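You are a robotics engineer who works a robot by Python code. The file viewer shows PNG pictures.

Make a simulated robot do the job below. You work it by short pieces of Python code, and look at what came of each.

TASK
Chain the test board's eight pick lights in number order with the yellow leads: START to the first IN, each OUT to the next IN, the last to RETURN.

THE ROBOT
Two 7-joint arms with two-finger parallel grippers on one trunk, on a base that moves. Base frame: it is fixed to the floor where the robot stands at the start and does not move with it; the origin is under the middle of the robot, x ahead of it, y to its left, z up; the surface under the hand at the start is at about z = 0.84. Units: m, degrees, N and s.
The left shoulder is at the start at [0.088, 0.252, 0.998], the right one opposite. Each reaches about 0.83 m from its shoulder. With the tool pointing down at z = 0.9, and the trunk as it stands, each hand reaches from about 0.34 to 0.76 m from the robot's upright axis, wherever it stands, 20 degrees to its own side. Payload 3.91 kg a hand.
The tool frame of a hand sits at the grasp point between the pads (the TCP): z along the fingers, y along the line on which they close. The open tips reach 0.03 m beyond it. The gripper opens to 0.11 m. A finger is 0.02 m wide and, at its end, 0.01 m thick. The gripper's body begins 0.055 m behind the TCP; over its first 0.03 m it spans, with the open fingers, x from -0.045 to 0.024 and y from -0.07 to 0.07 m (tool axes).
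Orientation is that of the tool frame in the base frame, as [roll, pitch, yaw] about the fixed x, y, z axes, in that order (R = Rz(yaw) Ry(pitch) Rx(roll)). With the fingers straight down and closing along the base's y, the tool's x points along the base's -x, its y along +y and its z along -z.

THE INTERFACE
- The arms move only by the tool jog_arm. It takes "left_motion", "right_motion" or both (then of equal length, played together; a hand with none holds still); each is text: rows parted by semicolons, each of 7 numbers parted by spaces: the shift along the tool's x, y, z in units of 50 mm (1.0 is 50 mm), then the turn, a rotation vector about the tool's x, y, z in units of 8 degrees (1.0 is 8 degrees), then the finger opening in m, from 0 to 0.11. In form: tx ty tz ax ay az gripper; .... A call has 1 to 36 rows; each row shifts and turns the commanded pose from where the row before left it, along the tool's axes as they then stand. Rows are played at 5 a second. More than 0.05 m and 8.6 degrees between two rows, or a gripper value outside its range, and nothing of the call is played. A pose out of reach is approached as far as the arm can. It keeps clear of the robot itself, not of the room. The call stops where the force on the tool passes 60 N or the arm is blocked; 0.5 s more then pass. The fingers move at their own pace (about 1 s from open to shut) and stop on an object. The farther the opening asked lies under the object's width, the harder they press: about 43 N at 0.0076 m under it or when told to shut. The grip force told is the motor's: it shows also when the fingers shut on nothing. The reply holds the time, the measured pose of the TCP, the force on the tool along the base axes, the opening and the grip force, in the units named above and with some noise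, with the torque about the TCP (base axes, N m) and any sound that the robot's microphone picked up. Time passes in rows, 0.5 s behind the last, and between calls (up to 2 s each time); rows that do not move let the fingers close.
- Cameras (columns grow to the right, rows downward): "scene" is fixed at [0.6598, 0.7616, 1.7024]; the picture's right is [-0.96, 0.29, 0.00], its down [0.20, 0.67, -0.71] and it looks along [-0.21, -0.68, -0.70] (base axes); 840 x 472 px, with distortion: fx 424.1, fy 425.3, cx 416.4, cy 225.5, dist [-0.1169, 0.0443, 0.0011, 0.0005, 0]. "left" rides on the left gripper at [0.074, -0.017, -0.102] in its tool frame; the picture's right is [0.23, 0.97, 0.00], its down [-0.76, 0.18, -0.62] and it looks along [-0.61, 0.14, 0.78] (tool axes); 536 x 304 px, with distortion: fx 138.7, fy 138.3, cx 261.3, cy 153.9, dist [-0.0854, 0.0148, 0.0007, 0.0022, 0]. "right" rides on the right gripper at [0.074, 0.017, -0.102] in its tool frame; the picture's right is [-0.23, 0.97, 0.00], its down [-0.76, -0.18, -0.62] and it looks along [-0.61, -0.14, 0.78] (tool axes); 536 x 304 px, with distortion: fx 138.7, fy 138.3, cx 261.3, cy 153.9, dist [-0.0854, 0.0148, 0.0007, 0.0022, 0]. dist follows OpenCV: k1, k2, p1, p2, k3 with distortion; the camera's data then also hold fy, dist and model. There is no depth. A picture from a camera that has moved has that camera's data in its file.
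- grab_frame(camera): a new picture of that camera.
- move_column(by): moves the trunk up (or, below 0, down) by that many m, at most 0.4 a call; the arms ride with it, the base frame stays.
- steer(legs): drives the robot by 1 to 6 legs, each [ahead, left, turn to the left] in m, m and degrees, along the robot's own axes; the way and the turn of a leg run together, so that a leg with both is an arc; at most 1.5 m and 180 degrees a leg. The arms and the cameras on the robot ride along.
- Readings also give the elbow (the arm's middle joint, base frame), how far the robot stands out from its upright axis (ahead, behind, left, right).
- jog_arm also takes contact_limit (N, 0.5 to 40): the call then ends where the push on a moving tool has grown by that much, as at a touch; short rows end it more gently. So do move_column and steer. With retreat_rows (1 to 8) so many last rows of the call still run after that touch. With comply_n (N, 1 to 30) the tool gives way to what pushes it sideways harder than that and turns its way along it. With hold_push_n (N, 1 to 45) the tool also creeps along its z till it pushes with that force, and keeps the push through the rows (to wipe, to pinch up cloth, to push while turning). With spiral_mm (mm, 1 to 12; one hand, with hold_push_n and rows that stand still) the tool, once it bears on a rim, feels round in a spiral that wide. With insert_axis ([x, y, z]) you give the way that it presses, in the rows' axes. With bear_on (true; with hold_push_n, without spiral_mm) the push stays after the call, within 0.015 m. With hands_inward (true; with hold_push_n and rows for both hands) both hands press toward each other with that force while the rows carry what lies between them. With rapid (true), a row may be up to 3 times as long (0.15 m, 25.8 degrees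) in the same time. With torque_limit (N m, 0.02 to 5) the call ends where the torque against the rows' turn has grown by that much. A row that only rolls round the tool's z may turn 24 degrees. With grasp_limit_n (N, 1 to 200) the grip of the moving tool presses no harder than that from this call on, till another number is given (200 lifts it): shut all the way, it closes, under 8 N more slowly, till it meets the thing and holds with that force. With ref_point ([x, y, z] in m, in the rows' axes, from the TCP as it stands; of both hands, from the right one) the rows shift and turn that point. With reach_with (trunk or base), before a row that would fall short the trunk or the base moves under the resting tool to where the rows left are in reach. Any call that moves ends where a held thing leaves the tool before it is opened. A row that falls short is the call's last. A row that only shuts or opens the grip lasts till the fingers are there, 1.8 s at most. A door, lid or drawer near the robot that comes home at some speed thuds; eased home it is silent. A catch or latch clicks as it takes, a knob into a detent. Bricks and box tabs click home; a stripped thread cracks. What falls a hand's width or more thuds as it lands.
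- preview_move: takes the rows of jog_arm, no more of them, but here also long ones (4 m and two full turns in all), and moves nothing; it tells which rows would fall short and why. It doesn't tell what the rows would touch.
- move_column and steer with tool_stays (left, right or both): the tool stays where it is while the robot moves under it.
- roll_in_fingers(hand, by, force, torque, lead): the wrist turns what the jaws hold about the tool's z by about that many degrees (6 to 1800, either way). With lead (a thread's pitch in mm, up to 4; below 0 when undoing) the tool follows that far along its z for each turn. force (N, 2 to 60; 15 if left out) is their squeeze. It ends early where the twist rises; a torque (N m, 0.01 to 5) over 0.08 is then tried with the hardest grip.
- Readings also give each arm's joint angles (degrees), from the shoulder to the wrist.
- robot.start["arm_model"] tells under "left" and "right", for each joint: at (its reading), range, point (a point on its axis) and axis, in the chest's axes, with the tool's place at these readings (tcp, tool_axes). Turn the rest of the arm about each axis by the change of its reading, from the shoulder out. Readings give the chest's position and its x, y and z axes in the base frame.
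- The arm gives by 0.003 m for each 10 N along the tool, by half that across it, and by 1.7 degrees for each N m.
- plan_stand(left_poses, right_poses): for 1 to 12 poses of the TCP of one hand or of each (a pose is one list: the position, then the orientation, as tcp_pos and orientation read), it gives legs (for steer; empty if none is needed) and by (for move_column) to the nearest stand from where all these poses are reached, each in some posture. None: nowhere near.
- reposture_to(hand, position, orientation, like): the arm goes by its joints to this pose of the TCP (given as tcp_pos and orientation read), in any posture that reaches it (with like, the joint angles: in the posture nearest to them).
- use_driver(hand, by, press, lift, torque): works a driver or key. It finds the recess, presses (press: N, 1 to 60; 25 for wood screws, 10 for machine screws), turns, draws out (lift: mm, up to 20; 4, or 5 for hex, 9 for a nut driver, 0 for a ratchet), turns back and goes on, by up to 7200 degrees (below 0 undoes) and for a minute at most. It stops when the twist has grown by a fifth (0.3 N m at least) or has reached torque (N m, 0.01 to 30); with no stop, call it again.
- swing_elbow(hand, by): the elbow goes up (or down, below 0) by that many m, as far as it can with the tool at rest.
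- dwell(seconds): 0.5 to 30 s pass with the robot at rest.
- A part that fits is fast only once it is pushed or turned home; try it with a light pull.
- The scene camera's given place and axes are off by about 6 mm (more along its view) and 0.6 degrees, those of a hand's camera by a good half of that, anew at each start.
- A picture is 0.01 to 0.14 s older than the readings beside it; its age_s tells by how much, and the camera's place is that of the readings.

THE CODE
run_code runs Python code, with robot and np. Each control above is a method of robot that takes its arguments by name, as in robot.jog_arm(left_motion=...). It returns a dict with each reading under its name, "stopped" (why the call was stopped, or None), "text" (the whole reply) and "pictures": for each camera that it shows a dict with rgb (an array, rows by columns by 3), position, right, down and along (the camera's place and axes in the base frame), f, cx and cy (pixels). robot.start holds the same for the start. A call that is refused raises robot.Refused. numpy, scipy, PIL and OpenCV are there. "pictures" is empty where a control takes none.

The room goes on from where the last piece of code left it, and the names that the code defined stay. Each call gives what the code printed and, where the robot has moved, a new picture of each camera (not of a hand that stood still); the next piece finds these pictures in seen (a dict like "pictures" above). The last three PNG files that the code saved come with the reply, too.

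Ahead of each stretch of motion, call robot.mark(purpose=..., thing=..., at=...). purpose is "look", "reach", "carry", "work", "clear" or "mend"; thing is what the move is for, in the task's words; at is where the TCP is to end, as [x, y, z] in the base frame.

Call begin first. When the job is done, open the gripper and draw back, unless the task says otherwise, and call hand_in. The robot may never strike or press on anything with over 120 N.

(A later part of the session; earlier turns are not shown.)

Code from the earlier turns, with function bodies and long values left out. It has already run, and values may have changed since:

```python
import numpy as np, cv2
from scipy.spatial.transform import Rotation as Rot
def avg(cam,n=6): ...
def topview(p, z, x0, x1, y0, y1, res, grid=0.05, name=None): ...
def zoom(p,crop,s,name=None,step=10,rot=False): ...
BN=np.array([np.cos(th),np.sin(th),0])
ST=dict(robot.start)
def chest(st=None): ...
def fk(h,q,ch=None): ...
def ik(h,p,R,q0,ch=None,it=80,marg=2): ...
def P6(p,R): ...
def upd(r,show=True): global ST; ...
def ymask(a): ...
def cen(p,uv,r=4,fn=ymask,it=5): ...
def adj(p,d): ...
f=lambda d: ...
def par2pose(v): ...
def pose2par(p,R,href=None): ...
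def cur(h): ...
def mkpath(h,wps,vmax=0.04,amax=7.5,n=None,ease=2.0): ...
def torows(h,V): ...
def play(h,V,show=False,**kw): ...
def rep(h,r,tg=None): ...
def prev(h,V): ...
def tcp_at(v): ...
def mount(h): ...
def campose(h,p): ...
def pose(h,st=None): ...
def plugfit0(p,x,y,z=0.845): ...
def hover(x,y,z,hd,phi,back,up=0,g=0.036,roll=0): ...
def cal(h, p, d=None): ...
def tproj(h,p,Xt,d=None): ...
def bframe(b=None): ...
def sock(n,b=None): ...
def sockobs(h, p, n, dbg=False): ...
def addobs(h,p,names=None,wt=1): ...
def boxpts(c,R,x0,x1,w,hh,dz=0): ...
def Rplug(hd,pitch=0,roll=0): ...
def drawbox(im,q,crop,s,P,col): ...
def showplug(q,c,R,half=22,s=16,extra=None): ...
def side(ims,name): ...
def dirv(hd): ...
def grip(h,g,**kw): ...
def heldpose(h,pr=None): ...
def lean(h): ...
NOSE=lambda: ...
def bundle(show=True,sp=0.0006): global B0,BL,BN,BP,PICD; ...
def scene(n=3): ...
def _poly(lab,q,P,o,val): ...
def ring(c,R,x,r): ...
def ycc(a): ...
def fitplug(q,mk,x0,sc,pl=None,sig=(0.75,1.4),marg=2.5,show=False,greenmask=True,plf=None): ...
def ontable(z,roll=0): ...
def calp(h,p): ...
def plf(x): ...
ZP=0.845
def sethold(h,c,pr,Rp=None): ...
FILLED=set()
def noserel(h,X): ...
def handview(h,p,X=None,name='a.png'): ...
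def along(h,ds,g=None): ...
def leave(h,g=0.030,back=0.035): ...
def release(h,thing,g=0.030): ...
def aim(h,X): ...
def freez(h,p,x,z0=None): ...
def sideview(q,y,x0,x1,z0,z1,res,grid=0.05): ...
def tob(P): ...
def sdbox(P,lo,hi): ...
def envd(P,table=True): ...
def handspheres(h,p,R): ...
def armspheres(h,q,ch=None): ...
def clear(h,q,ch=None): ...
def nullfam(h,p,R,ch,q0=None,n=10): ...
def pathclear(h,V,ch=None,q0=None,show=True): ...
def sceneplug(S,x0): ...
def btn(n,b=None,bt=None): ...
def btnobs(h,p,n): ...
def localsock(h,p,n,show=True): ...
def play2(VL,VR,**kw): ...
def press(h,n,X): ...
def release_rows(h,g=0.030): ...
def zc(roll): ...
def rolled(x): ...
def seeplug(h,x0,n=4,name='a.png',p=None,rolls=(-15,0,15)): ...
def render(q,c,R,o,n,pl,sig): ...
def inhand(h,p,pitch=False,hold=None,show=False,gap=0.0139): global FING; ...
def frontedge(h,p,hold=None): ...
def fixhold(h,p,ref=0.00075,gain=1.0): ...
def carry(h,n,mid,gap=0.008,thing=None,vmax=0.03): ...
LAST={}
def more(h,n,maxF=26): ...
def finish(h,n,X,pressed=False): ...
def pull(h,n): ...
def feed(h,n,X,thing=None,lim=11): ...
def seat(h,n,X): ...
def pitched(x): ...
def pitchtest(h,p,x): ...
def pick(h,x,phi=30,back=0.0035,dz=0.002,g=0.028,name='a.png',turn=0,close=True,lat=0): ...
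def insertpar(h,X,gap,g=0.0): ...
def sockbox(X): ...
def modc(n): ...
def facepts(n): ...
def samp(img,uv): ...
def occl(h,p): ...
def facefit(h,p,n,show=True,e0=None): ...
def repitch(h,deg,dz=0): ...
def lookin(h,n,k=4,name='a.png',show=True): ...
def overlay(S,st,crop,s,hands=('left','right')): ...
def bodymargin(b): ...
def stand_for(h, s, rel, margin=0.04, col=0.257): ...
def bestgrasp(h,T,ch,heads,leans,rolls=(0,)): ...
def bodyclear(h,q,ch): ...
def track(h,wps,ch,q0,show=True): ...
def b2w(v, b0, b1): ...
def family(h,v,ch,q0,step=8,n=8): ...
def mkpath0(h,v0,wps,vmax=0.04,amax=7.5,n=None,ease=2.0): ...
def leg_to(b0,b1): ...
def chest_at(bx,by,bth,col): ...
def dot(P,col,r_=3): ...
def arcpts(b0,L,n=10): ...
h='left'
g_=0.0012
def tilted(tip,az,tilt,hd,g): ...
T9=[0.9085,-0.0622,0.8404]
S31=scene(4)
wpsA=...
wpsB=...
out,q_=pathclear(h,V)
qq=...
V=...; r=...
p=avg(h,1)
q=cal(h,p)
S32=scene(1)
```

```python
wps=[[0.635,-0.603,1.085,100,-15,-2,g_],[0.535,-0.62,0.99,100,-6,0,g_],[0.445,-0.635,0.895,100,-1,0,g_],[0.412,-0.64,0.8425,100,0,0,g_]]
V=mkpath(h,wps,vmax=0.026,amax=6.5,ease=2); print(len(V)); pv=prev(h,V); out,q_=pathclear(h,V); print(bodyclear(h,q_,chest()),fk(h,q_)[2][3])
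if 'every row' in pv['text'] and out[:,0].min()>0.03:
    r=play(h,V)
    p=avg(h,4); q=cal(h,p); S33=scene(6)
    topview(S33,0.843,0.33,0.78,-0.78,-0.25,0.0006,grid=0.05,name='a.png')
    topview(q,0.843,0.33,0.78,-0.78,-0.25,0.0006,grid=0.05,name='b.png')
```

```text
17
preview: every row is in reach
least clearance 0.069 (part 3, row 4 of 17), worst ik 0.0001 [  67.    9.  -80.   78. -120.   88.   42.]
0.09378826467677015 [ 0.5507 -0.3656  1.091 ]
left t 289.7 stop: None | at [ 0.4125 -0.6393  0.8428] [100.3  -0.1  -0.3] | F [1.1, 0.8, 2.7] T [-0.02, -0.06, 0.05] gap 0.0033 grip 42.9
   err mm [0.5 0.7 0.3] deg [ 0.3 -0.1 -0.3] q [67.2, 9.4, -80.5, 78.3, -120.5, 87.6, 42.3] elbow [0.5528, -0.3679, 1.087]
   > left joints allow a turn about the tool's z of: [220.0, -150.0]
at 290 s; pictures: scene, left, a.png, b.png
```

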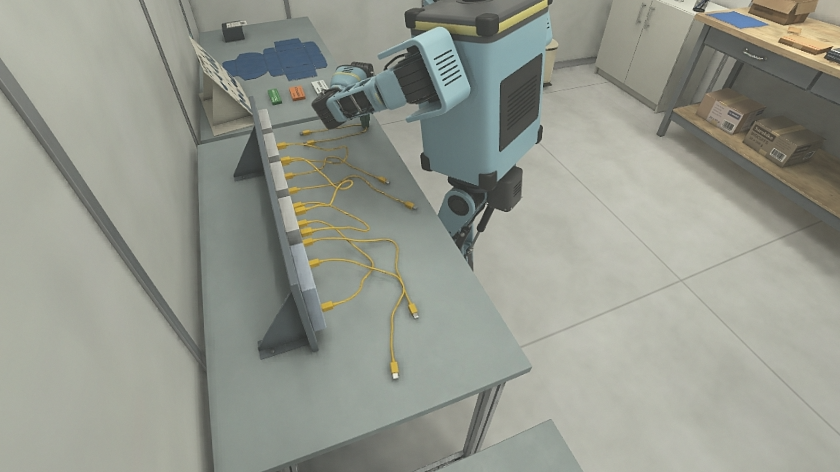

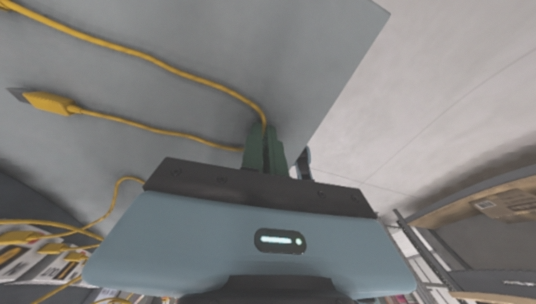

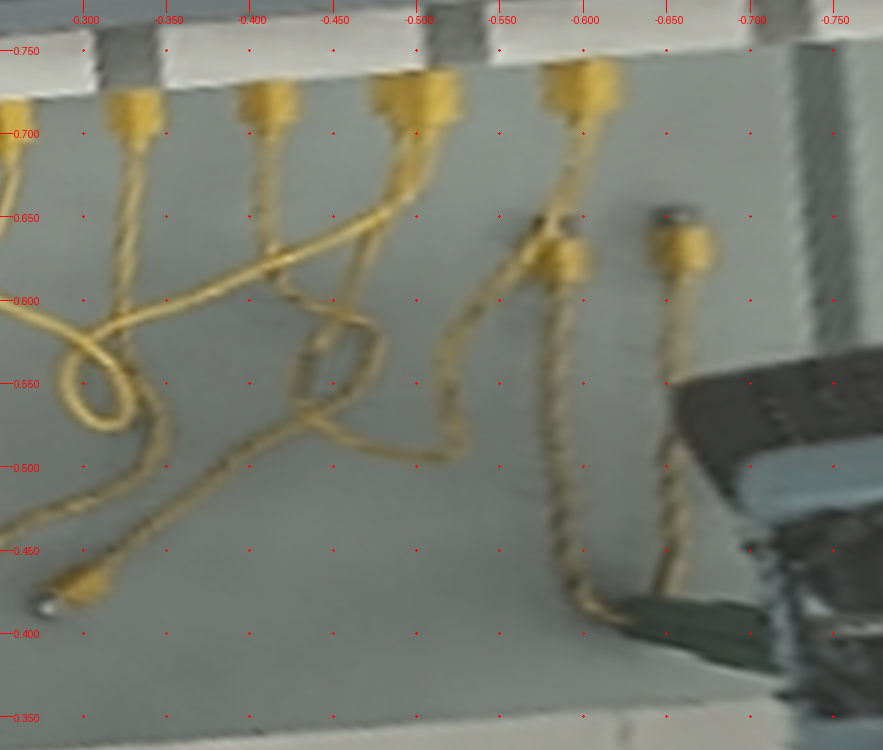

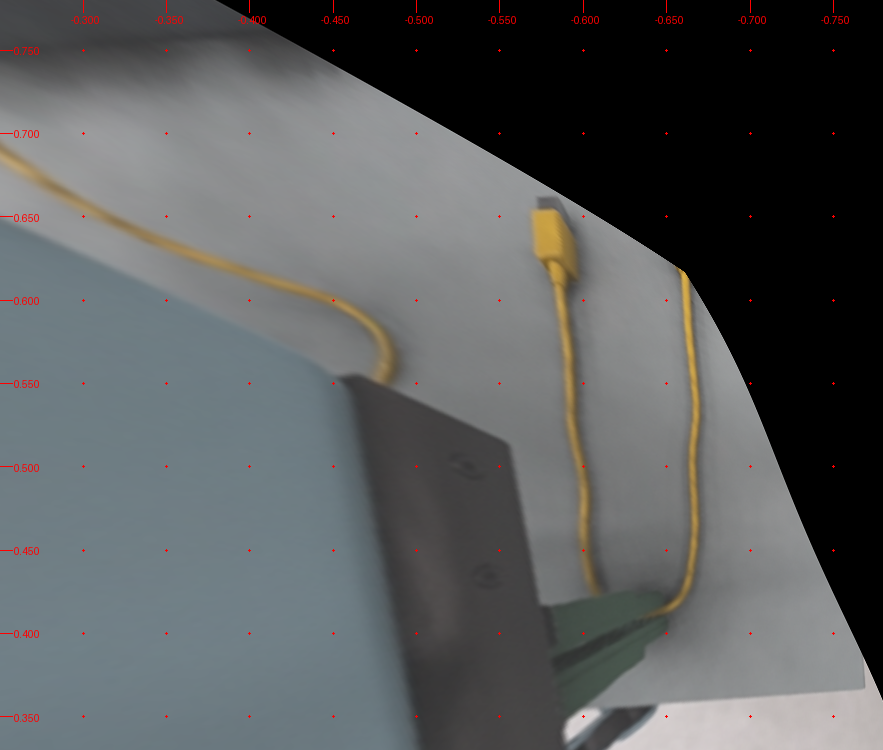

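```python
xa=np.array([0.629,-0.585,6.0])
w=hover(xa[0],xa[1],ZP+0.002,xa[2],30,0.035,g=0.032)
v=cur(h)
wps=[np.r_[v[:2]+[0.002,0],0.878,96,0,0,0.018],[0.52,-0.61,0.91,52,12,0,0.03],w]
qq=np.array(ST['left_joint angles'])
for w_ in wps+[[0.626,-0.585,0.847,6,30,0],[0.68,-0.50,0.91,4,30,0],[0.727,-0.483,0.906,4,30,0],[0.64,-0.68,0.847,-30,30,0],[0.66,-0.5,1.0,0,30,0],[0.722,-0.407,1.015,4,30,0]]:
    qq=track(h,[w_],chest(),qq); C,r_=armspheres(h,qq); d=envd(C)-r_; print('      elbow',np.round(fk(h,qq)[2][3],3),'clr %.3f'%d[:9].min())
```

```text
[0.41, -0.64, 0.88, 96.0, 0.0, 0.0] [70, 10, -79, 81, -118, 91, 39] clr 0.103/17 body 0.10 ik 0.000
      elbow [ 0.56  -0.367  1.107] clr 0.117
   [0.52, -0.61, 0.91, 52.0, 12.0, 0.0] [79, 17, -85, 78, -110, 98, -13] clr 0.099/3 body 0.10 ik 0.000
      elbow [ 0.598 -0.358  1.155] clr 0.099
   [0.61, -0.59, 0.88, 6.0, 30.0, 0.0] [83, 23, -102, 85, -126, 91, -50] clr 0.084/3 body 0.12 ik 0.000
      elbow [ 0.623 -0.333  1.17 ] clr 0.084
   [0.63, -0.58, 0.85, 6.0, 30.0, 0.0] [81, 23, -103, 81, -128, 87, -51] clr 0.064/37 body 0.14 ik 0.000
      elbow [ 0.62  -0.331  1.156] clr 0.077
   [0.68, -0.5, 0.91, 4.0, 30.0, 0.0] [87, 43, -103, 102, -128, 89, -54] clr 0.062/3 body 0.15 ik 0.000
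      elbow [ 0.679 -0.237  1.201] clr 0.062
   [0.73, -0.48, 0.91, 4.0, 30.0, 0.0] [88, 47, -104, 99, -128, 84, -60] clr 0.022/33 body 0.19 ik 0.000
      elbow [ 0.687 -0.21   1.205] clr 0.047
   [0.64, -0.68, 0.85, -30.0, 30.0, 0.0] [83, 19, -105, 69, -130, 64, -87] clr 0.032/33 body 0.13 ik 0.000
      elbow [ 0.608 -0.351  1.164] clr 0.092
   [0.66, -0.5, 1.0, 0.0, 30.0, 0.0] [96, 45, -99, 112, -120, 97, -57] clr 0.079/37 body 0.14 ik 0.000
      elbow [ 0.686 -0.228  1.244] clr 0.093
   [0.72, -0.41, 1.01, 4.0, 30.0, 0.0] [99, 63, -100, 120, -121, 95, -63] clr 0.063/33 body 0.20 ik 0.000
      elbow [ 0.697 -0.122  1.253] clr 0.095
at 290 s; pictures: none, as the robot has not moved
```

```python
robot.mark(purpose='clear',thing='yellow lead (4 OUT to 5 IN)',at=tcp_at(np.r_[v[:2],0.89,v[3:]]))
r=play(h,np.array([np.r_[v,0.014],np.r_[v,0.014]]))
V=mkpath(h,wps); print(len(V)); pv=prev(h,V); pathclear(h,V)
if 'every row' in pv['text'] and ST['left_finger_gap']>0.01:
    robot.mark(purpose='reach',thing='yellow lead (4 OUT to 5 IN)',at=tcp_at(np.r_[xa[:2],ZP,6,30,0]))
    r=play(h,V)
    xa,pa=seeplug(h,xa)
```

```text
left t 290.4 stop: None | at [ 0.4118 -0.6386  0.841 ] [100.2   0.1   0.3] | F [0.8, 0.0, 0.7] T [0.01, -0.01, -0.01] gap 0.0135 grip 0.0
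   err mm [-0.6  0.7 -1.7] deg [-0.1  0.1  0.6] q [67.1, 9.5, -80.3, 78.2, -120.2, 87.5, 42.1] elbow [0.55, -0.3632, 1.0921]
   > left_mean force: [0.03, 0.15, 0.54]
   > right_mean force: [0.14, 0.38, 0.12]
   > left joints allow a turn about the tool's z of: [220.0, -150.0]
16
preview: every row is in reach
least clearance 0.083 (part 3, row 15 of 16), worst ik 0.0001 [  83.   23. -101.   85. -126.   91.  -50.]
left t 294.2 stop: None | at [ 0.6112 -0.5886  0.8802] [ 5.8 30.3 -0.1] | F [0.2, -0.2, -0.1] T [0.0, 0.01, -0.05] gap 0.0313 grip 0.0
   err mm [-0.4 -1.8  2.8] deg [-0.2  0.3 -0.1] q [83.7, 22.9, -102.1, 85.4, -126.0, 90.9, -49.6] elbow [0.6249, -0.3371, 1.1743]
   > left joints allow a turn about the tool's z of: [130.0, -240.0]
plug [ 0.6293 -0.5862  3.9149  0.    ] rms 1.8 | flat 1.8, rolled [(1, np.float64(1.8)), (0, np.float64(1.8)), (1, np.float64(1.8))]
at 294 s; pictures: scene, left, a.png
```

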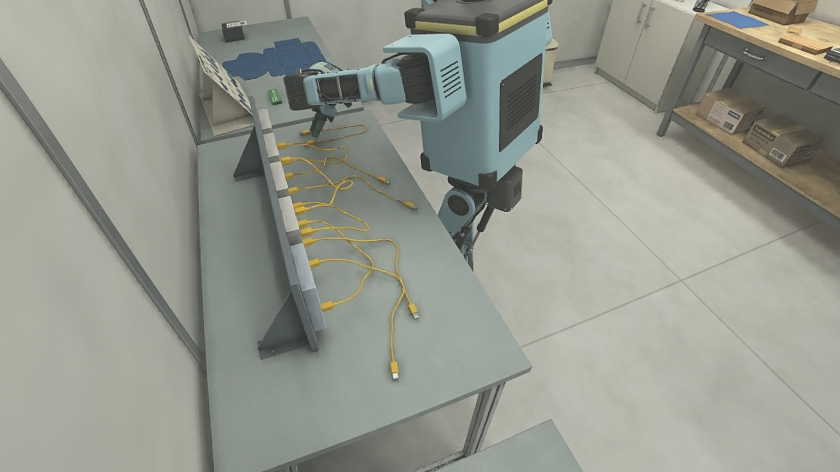

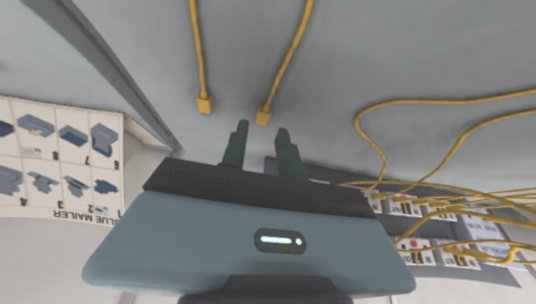

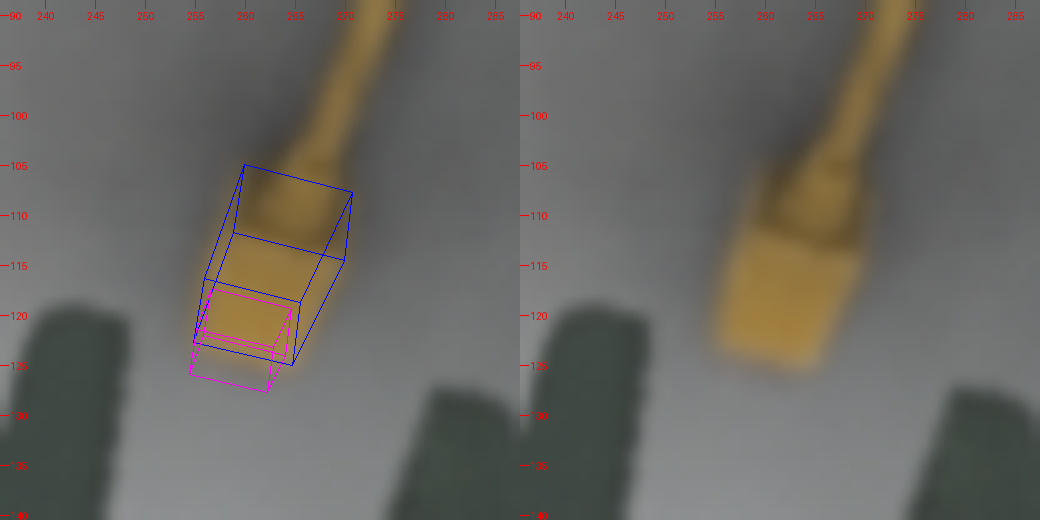

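```python
ok=pick(h,xa,back=0.0028,dz=0.0015,name='b.png'); print(ok)
if ok: X=carry(h,'4OUT',[[0.638,-0.575,0.882,4,30,0,0],[0.665,-0.515,0.908,4,30,0,0]],thing='yellow lead to 4 OUT')
```

```text
left t 296.4 stop: None | at [ 0.627  -0.5854  0.8467] [ 3.9 29.7  0.3] | F [0.2, 0.5, -0.3] T [0.01, 0.05, 0.01] gap 0.0288 grip 0.0
   err mm [0.5 1.  0.2] deg [-0.  -0.3  0.3] q [81.2, 23.4, -103.7, 81.7, -128.2, 85.4, -52.7] elbow [0.6225, -0.3294, 1.1583]
   > left joints allow a turn about the tool's z of: [130.0, -250.0]
plug [ 0.6294 -0.5856  3.7797  0.    ] rms 2.7 | flat 2.7, rolled [(0, np.float64(2.7))]
plug from tips mm: along 2.3 left -0.3 up -1.7, turn -0.1
left t 297.0 stop: None | at [ 0.627  -0.5855  0.8469] [ 3.9 29.7  0.3] | F [-0.6, -0.6, 0.4] T [-0.06, -0.01, 0.03] gap 0.0138 grip 43.0
   > left_mean force: [0.26, 0.3, -0.17]
   > right_mean force: [0.39, 0.19, -0.05]
   > left joints allow a turn about the tool's z of: [130.0, -250.0]
hold [-1.2  0.  32.7] lean 29.7
front edge after closing 1.20 mm
True
8 rows
preview: every row is in reach
least clearance 0.041 (part 33, row 7 of 8), worst ik 0.0001 [  88.   46. -104.  102. -128.   86.  -57.]
left t 299.0 stop: None | at [ 0.7073 -0.4827  0.9036] [ 4.4 29.8 -0.1] | F [-0.2, -0.1, -0.4] T [0.03, 0.0, 0.01] gap 0.0136 grip 43.4
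   err mm [-0.5  1.8 -1.5] deg [-0.   0.1 -0.1] q [87.2, 46.6, -104.0, 102.2, -128.6, 85.9, -56.5] elbow [0.6843, -0.216, 1.2053]
   > left joints allow a turn about the tool's z of: [130.0, -260.0]
faces [('1', 3187), ('6', 4568), ('4', 2841), ('7', 4723)] shift mm [1.5 0.8 0.6] rms 0.18
nose [-9.9  1.1 -2. ] [-0.  -0.1 -0.1]
front edge off by 0.41 mm
at 299 s; pictures: scene, left, b.png, a.png
```

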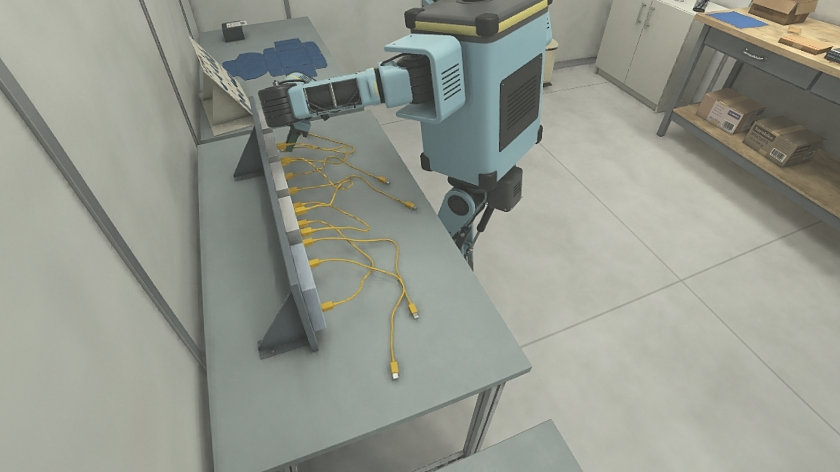

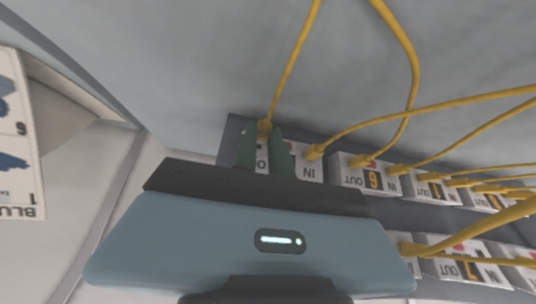

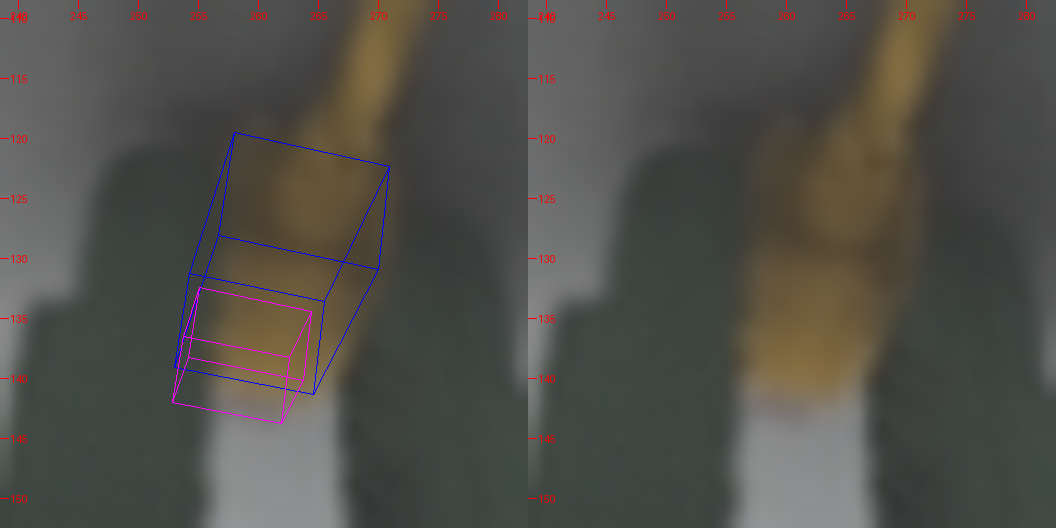

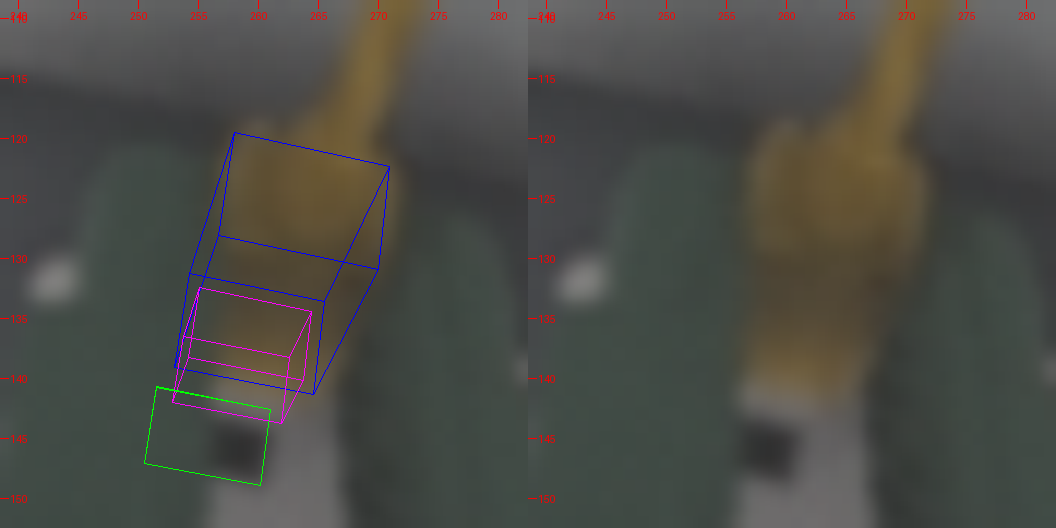

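```python
fixhold(h,LAST['p'],gain=0.7)
ok=seat(h,'4OUT',X); print(ok,FILLED)
S34=scene(6); topview(S34,0.843,0.33,0.78,-0.78,-0.25,0.0006,grid=0.05,name='b.png')
```

```text
height in hand corrected by 0.29 mm
left t 300.9 stop: None | at [ 0.7221 -0.4827  0.907 ] [ 4.5 29.6 -0.1] | F [-5.2, 3.2, 0.5] T [0.09, 0.12, 0.08] gap 0.0136 grip 42.7
   err mm [-1.6 -0.1  1.5] deg [ 0.1 -0.1 -0.1] q [87.5, 47.4, -103.7, 100.2, -128.0, 84.6, -58.9] elbow [0.6873, -0.2109, 1.2065]
   > left joints allow a turn about the tool's z of: [120.0, -260.0]
nose [4.5 0.2 0.2] [ 0.1  0.1 -0.1]
left t 302.3 stop: None | at [ 0.7279 -0.4829  0.9066] [ 4.3 28.7  0.1] | F [-15.1, 2.6, -1.9] T [0.03, 0.42, 0.14] gap 0.0136 grip 43.1
   err mm [-8.7 -1.3 -0.3] deg [-0.2 -0.9  0.1] q [87.6, 47.9, -103.5, 99.0, -127.1, 83.4, -60.9] elbow [0.6876, -0.21, 1.2062]
   > left joints allow a turn about the tool's z of: [120.0, -260.0]
   > heard: snap
nose [10.9 -0.2  0.3] [-0.   1.   0.1]
left t 302.9 stop: None | at [ 0.7287 -0.4822  0.906 ] [ 4.6 29.8  0. ] | F [1.3, 0.7, -1.1] T [0.01, 0.0, -0.03] gap 0.0136 grip 42.8
   err mm [10.8  1.5 -0.7] deg [ 0.3  1.  -0. ] q [87.5, 47.6, -103.6, 99.5, -128.2, 84.2, -59.6] elbow [0.6869, -0.2099, 1.2045]
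   > left joints allow a turn about the tool's z of: [120.0, -260.0]
nose [11.5  0.2 -0. ] [ 0.3 -0.   0. ]
pull 1.3 N, depth 10.9 -> 11.5
False {'START', '1OUT', '4IN', '2OUT', '3OUT', '8OUT', '6OUT', '1IN', '3IN', '2IN', '8IN', '6IN'}
at 303 s; pictures: scene, left, a.png, b.png
```

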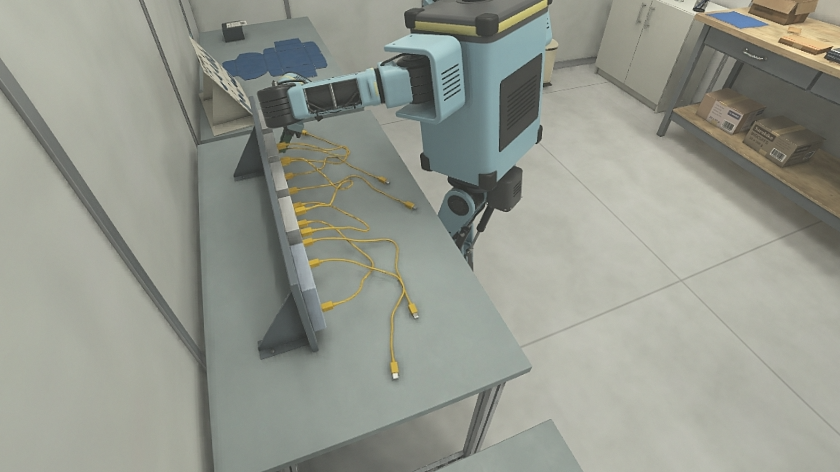

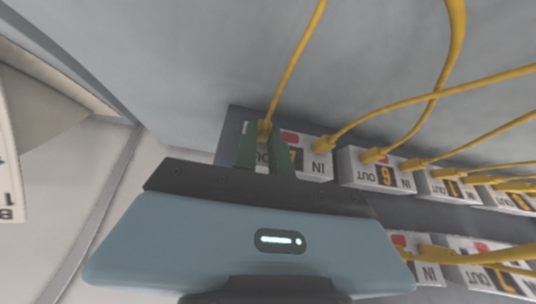

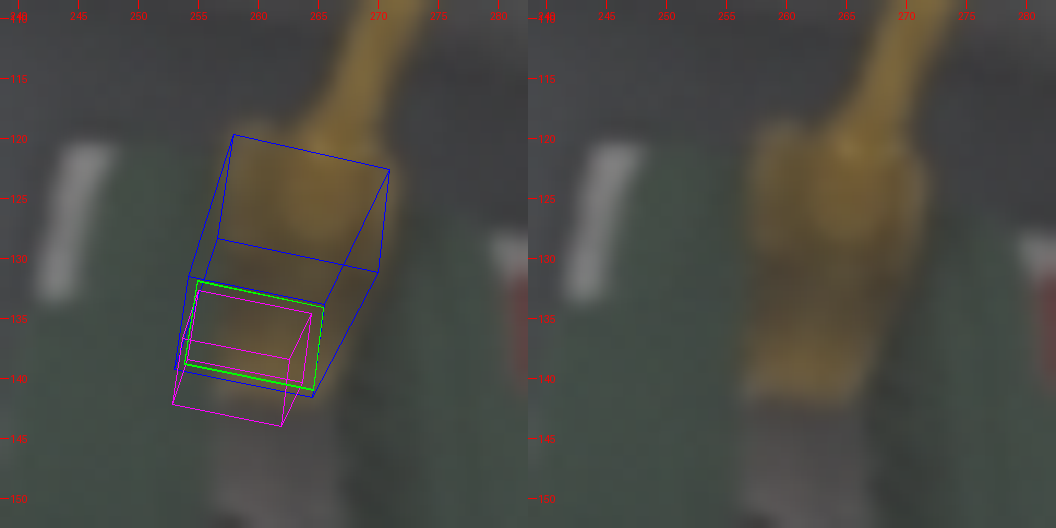

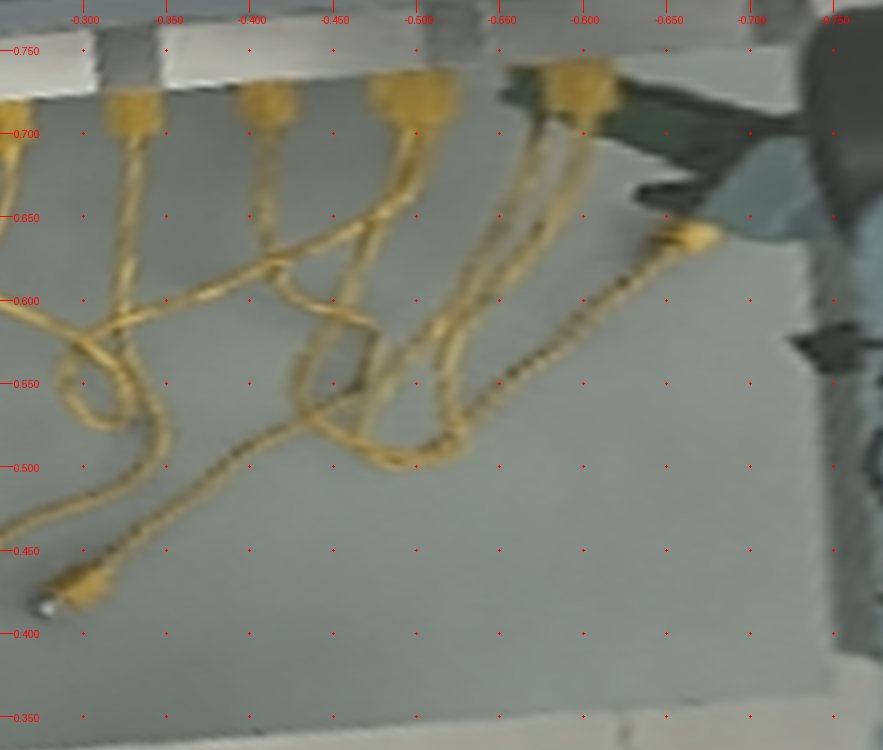

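```python
r=play(h,along(h,[-0.0025]))
X_,p=lookin(h,'4OUT',2,show=False); F=np.array(r[h+'_contact_force'])@BN; dep=noserel(h,X_)[0][0]; print(F,dep)
if F>2.2 and dep>10.6:
    FILLED.add('4OUT')
    release(h,'yellow lead in 4 OUT')
    xb=np.array([0.640,-0.660,-50])
    w=hover(xb[0],xb[1],ZP+0.002,xb[2],30,0.035,g=0.032)
    V=mkpath(h,[leave(h),[0.67,-0.56,0.93,-22,30,0,0.032],w]); print(len(V)); pv=prev(h,V); pathclear(h,V)
    if 'every row' in pv['text']:
        robot.mark(purpose='reach',thing='free plug of the yellow lead in 4 OUT',at=tcp_at([xb[0],xb[1],ZP,xb[2],30,0]))
        r=play(h,V)
        xb,pb=seeplug(h,xb)
```

```text
left t 303.4 stop: None | at [ 0.7284 -0.4824  0.9063] [ 4.6 30.2 -0.1] | F [6.7, 1.6, -1.5] T [0.03, -0.12, 0.08] gap 0.0136 grip 42.7
   err mm [ 2.3 -0.1  0.3] deg [-0.   0.4 -0.1] q [87.5, 47.6, -103.7, 99.7, -128.5, 84.5, -59.2] elbow [0.6884, -0.2099, 1.2062]
   > left joints allow a turn about the tool's z of: [120.0, -260.0]
nose [11.2  0.1  0.2] [ 0.2 -0.5 -0.1]
6.8023606403788 11.2
left t 304.1 stop: None | at [ 0.7266 -0.4835  0.9057] [ 4.5 29.8 -0. ] | F [-0.2, -0.4, -0.4] T [-0.04, 0.01, 0.01] gap 0.0295 grip 0.0
   err mm [-4.6 -1.3 -0.6] deg [-0.1 -0.4  0.1] q [87.5, 47.5, -103.6, 99.5, -128.1, 84.4, -59.6] elbow [0.6889, -0.2114, 1.2063]
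   > left joints allow a turn about the tool's z of: [120.0, -260.0]
11
preview: every row is in reach
least clearance 0.026 (part 31, row 0 of 11), worst ik 0.0002 [  87.   32. -107.   89. -132.   58.  -99.]
left t 306.7 stop: None | at [ 0.6292 -0.6474  0.8769] [-50.2  30.   -0.2] | F [0.8, 0.5, -0.1] T [-0.01, -0.01, 0.04] gap 0.0317 grip 0.1
   err mm [ 0.4 -0.8 -0.4] deg [-0.2 -0.  -0.2] q [87.3, 31.8, -107.4, 89.2, -131.9, 58.0, -99.2] elbow [0.6567, -0.2948, 1.1912]
   > left joints allow a turn about the tool's z of: [90.0, -310.0]
plug [  0.6454  -0.6683 -45.5249   0.    ] rms 2.9 | flat 2.9, rolled [(-3, np.float64(2.7)), (-2, np.float64(2.7)), (5, np.float64(2.9))]
at 307 s; pictures: scene, left, a.png
```

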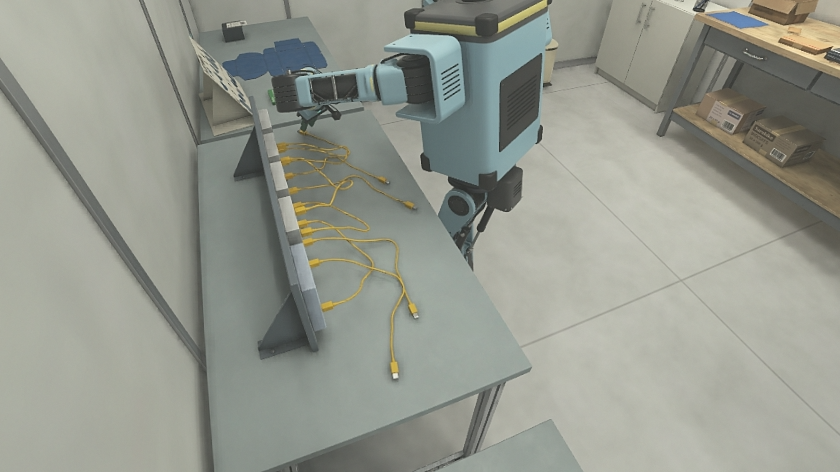

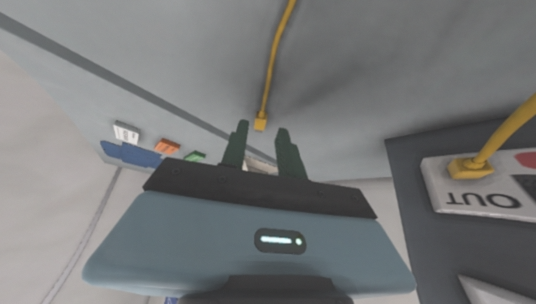

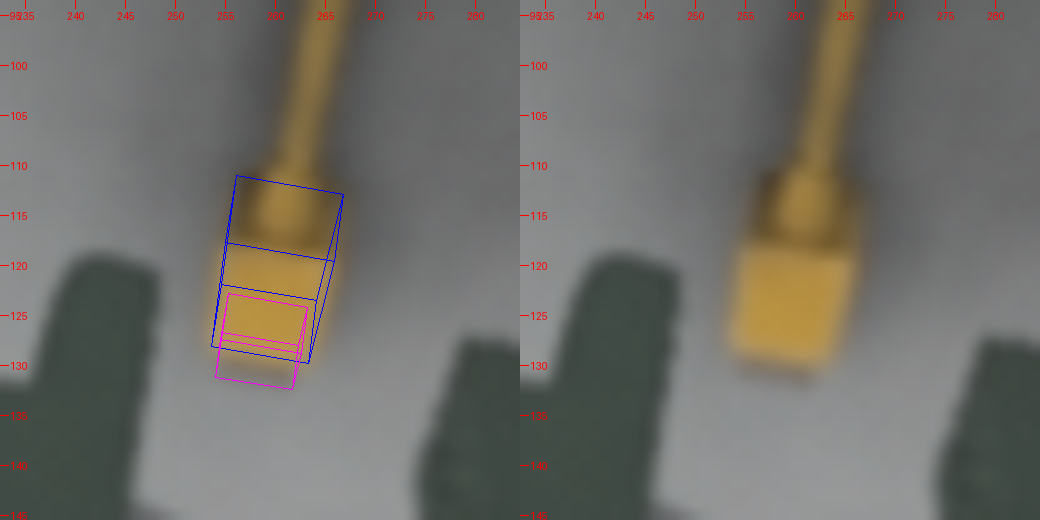

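```python
ok=pick(h,xb,back=0.0028,dz=0.0015,name='b.png'); print(ok)
if ok: X=carry(h,'5IN',[[0.645,-0.65,0.91,-37,30,0,0],[0.665,-0.52,1.01,-6,30,0,0]],thing='yellow lead to 5 IN',vmax=0.035)
```

```text
left t 308.6 stop: None | at [ 0.6434 -0.6655  0.8474] [-45.6  30.2   0.1] | F [1.1, 0.7, -0.2] T [-0.03, -0.03, 0.04] gap 0.0289 grip 0.0
   err mm [0.  0.8 0.9] deg [-0.   0.2  0.1] q [84.0, 26.6, -107.0, 78.8, -132.2, 56.4, -97.8] elbow [0.6366, -0.3164, 1.1745]
   > left joints allow a turn about the tool's z of: [90.0, -300.0]
plug [  0.6461  -0.6665 -45.9019   0.    ] rms 3.1 | flat 3.1, rolled [(2, np.float64(3.0))]
plug from tips mm: along 2.6 left 1.1 up -2.4, turn -0.4
left t 309.2 stop: None | at [ 0.6433 -0.6654  0.8473] [-45.6  30.2   0.1] | F [-0.5, 0.2, 0.4] T [-0.03, 0.02, -0.04] gap 0.0134 grip 42.6
   > left_mean force: [-0.09, 0.33, 0.07]
   > right_mean force: [-0.12, 0.21, 0.03]
   > left joints allow a turn about the tool's z of: [90.0, -300.0]
hold [-1.   0.  33.4] lean 30.2
front edge after closing 1.14 mm
True
13 rows
preview: every row is in reach
least clearance 0.071 (part 7, row 0 of 13), worst ik 0.0001 [  99.   62. -101.  123. -121.   97.  -59.]
left t 312.3 stop: None | at [ 0.7027 -0.409   1.0154] [ 4.6 30.2  0.1] | F [0.4, -0.7, -0.5] T [0.01, -0.01, 0.01] gap 0.0134 grip 42.7
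   err mm [ 0.9 -0.2 -0.3] deg [0.2 0.1 0.1] q [99.0, 62.1, -100.7, 122.8, -120.9, 97.3, -59.1] elbow [0.6977, -0.1316, 1.253]
   > left joints allow a turn about the tool's z of: [120.0, -240.0]
faces [('8', 2034), ('1', 2554), ('6', 4432), ('4', 5351), ('2', 3399), ('7', 9247), ('3', 5130), ('5', 5815)] shift mm [1.5 0.3 1.5] rms 0.22
nose [-8.6 -0.4 -1.8] [ 0.2 -0.1  0.1]
front edge off by 0.25 mm
at 312 s; pictures: scene, left, b.png, a.png
```

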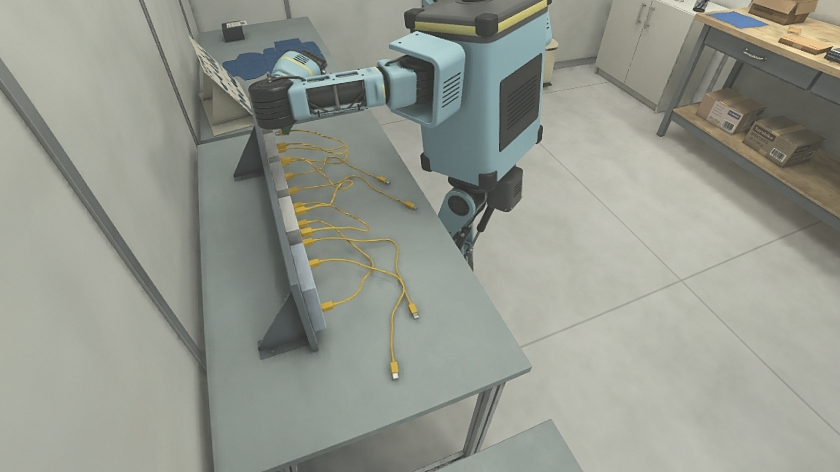

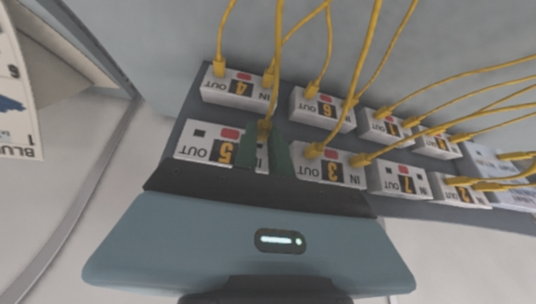

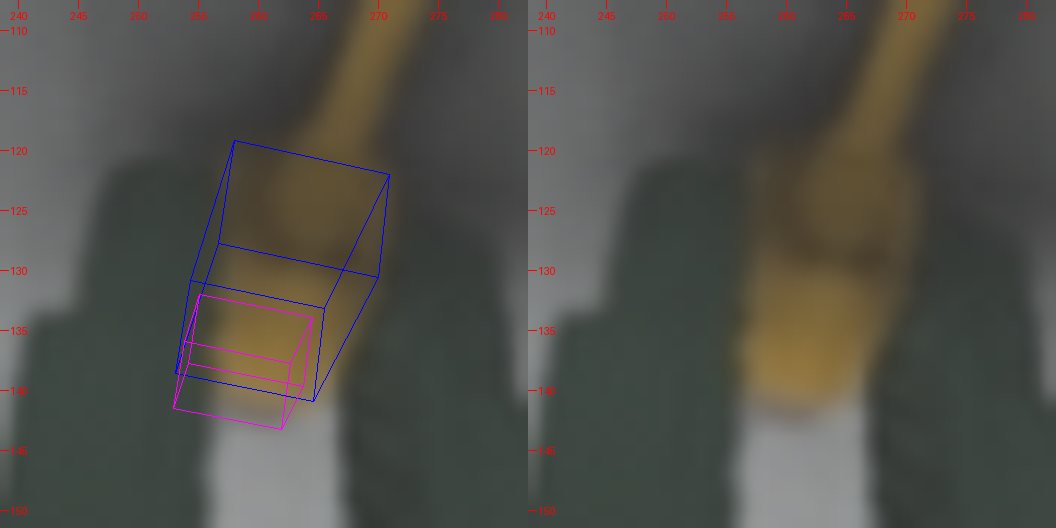

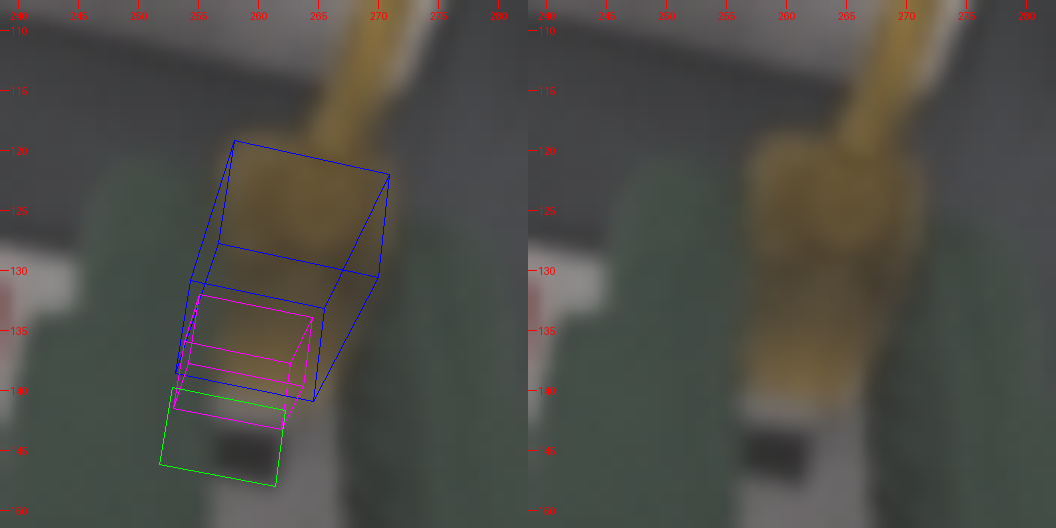

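```python
def pull(h,n):
    F=-np.array(ST[h+'_contact_force'])@BN; d=-(max(F,0)+4.5)*(0.00052 if h=='left' else 0.00046)-0.0008
    r=play(h,along(h,[d/2,d]))
    X,p=lookin(h,n,2,show=False); return np.array(r[h+'_contact_force'])@BN,noserel(h,X)[0][0]
fixhold(h,LAST['p'],gain=0.7)
ok=seat(h,'5IN',X); print(ok,FILLED)
S35=scene(8); topview(S35,0.843,0.30,0.78,-0.65,0.42,0.0008,grid=0.05,name='b.png')
```

```text
height in hand corrected by 0.18 mm
left t 314.0 stop: None | at [ 0.7158 -0.4071  1.0169] [ 4.5 29.8  0.2] | F [-4.0, -1.1, -2.0] T [-0.05, 0.2, -0.02] gap 0.0134 grip 43.1
   err mm [-1.9  0.3 -0.2] deg [ 0.1 -0.4  0.2] q [99.3, 63.4, -100.4, 121.2, -120.6, 96.1, -62.0] elbow [0.7004, -0.1237, 1.2545]
   > left joints allow a turn about the tool's z of: [110.0, -240.0]
nose [4.2 0.2 0.9] [0.1 0.4 0.2]
left t 315.3 stop: None | at [ 0.7225 -0.4068  1.0175] [ 4.2 29.   0.3] | F [-19.5, -0.1, -1.3] T [0.01, 0.49, 0.09] gap 0.0134 grip 43.3
   err mm [-8.  -0.8  0.6] deg [-0.3 -0.8  0.1] q [99.3, 64.1, -100.1, 119.7, -120.0, 94.8, -64.3] elbow [0.6968, -0.1198, 1.2545]
   > left joints allow a turn about the tool's z of: [110.0, -240.0]
   > heard: snap
nose [10.6  0.1  0.7] [-0.2  1.2  0.3]
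left t 316.0 stop: None | at [ 0.7218 -0.4066  1.0172] [ 4.5 30.3  0.1] | F [4.7, 0.1, -0.5] T [0.01, -0.09, -0.04] gap 0.0134 grip 43.6
   err mm [12.4  1.2 -0.3] deg [ 0.3  1.4 -0.2] q [99.1, 63.6, -100.2, 120.9, -121.5, 95.9, -62.4] elbow [0.6972, -0.1214, 1.2521]
   > left joints allow a turn about the tool's z of: [110.0, -240.0]
nose [10.4  0.2  0.8] [ 0.1 -0.1  0.1]
pull 4.7 N, depth 10.6 -> 10.4
True {'START', '1OUT', '4IN', '2OUT', '3OUT', '5IN', '8OUT', '6OUT', '1IN', '3IN', '2IN', '8IN', '6IN', '4OUT'}
at 316 s; pictures: scene, left, a.png, b.png
```

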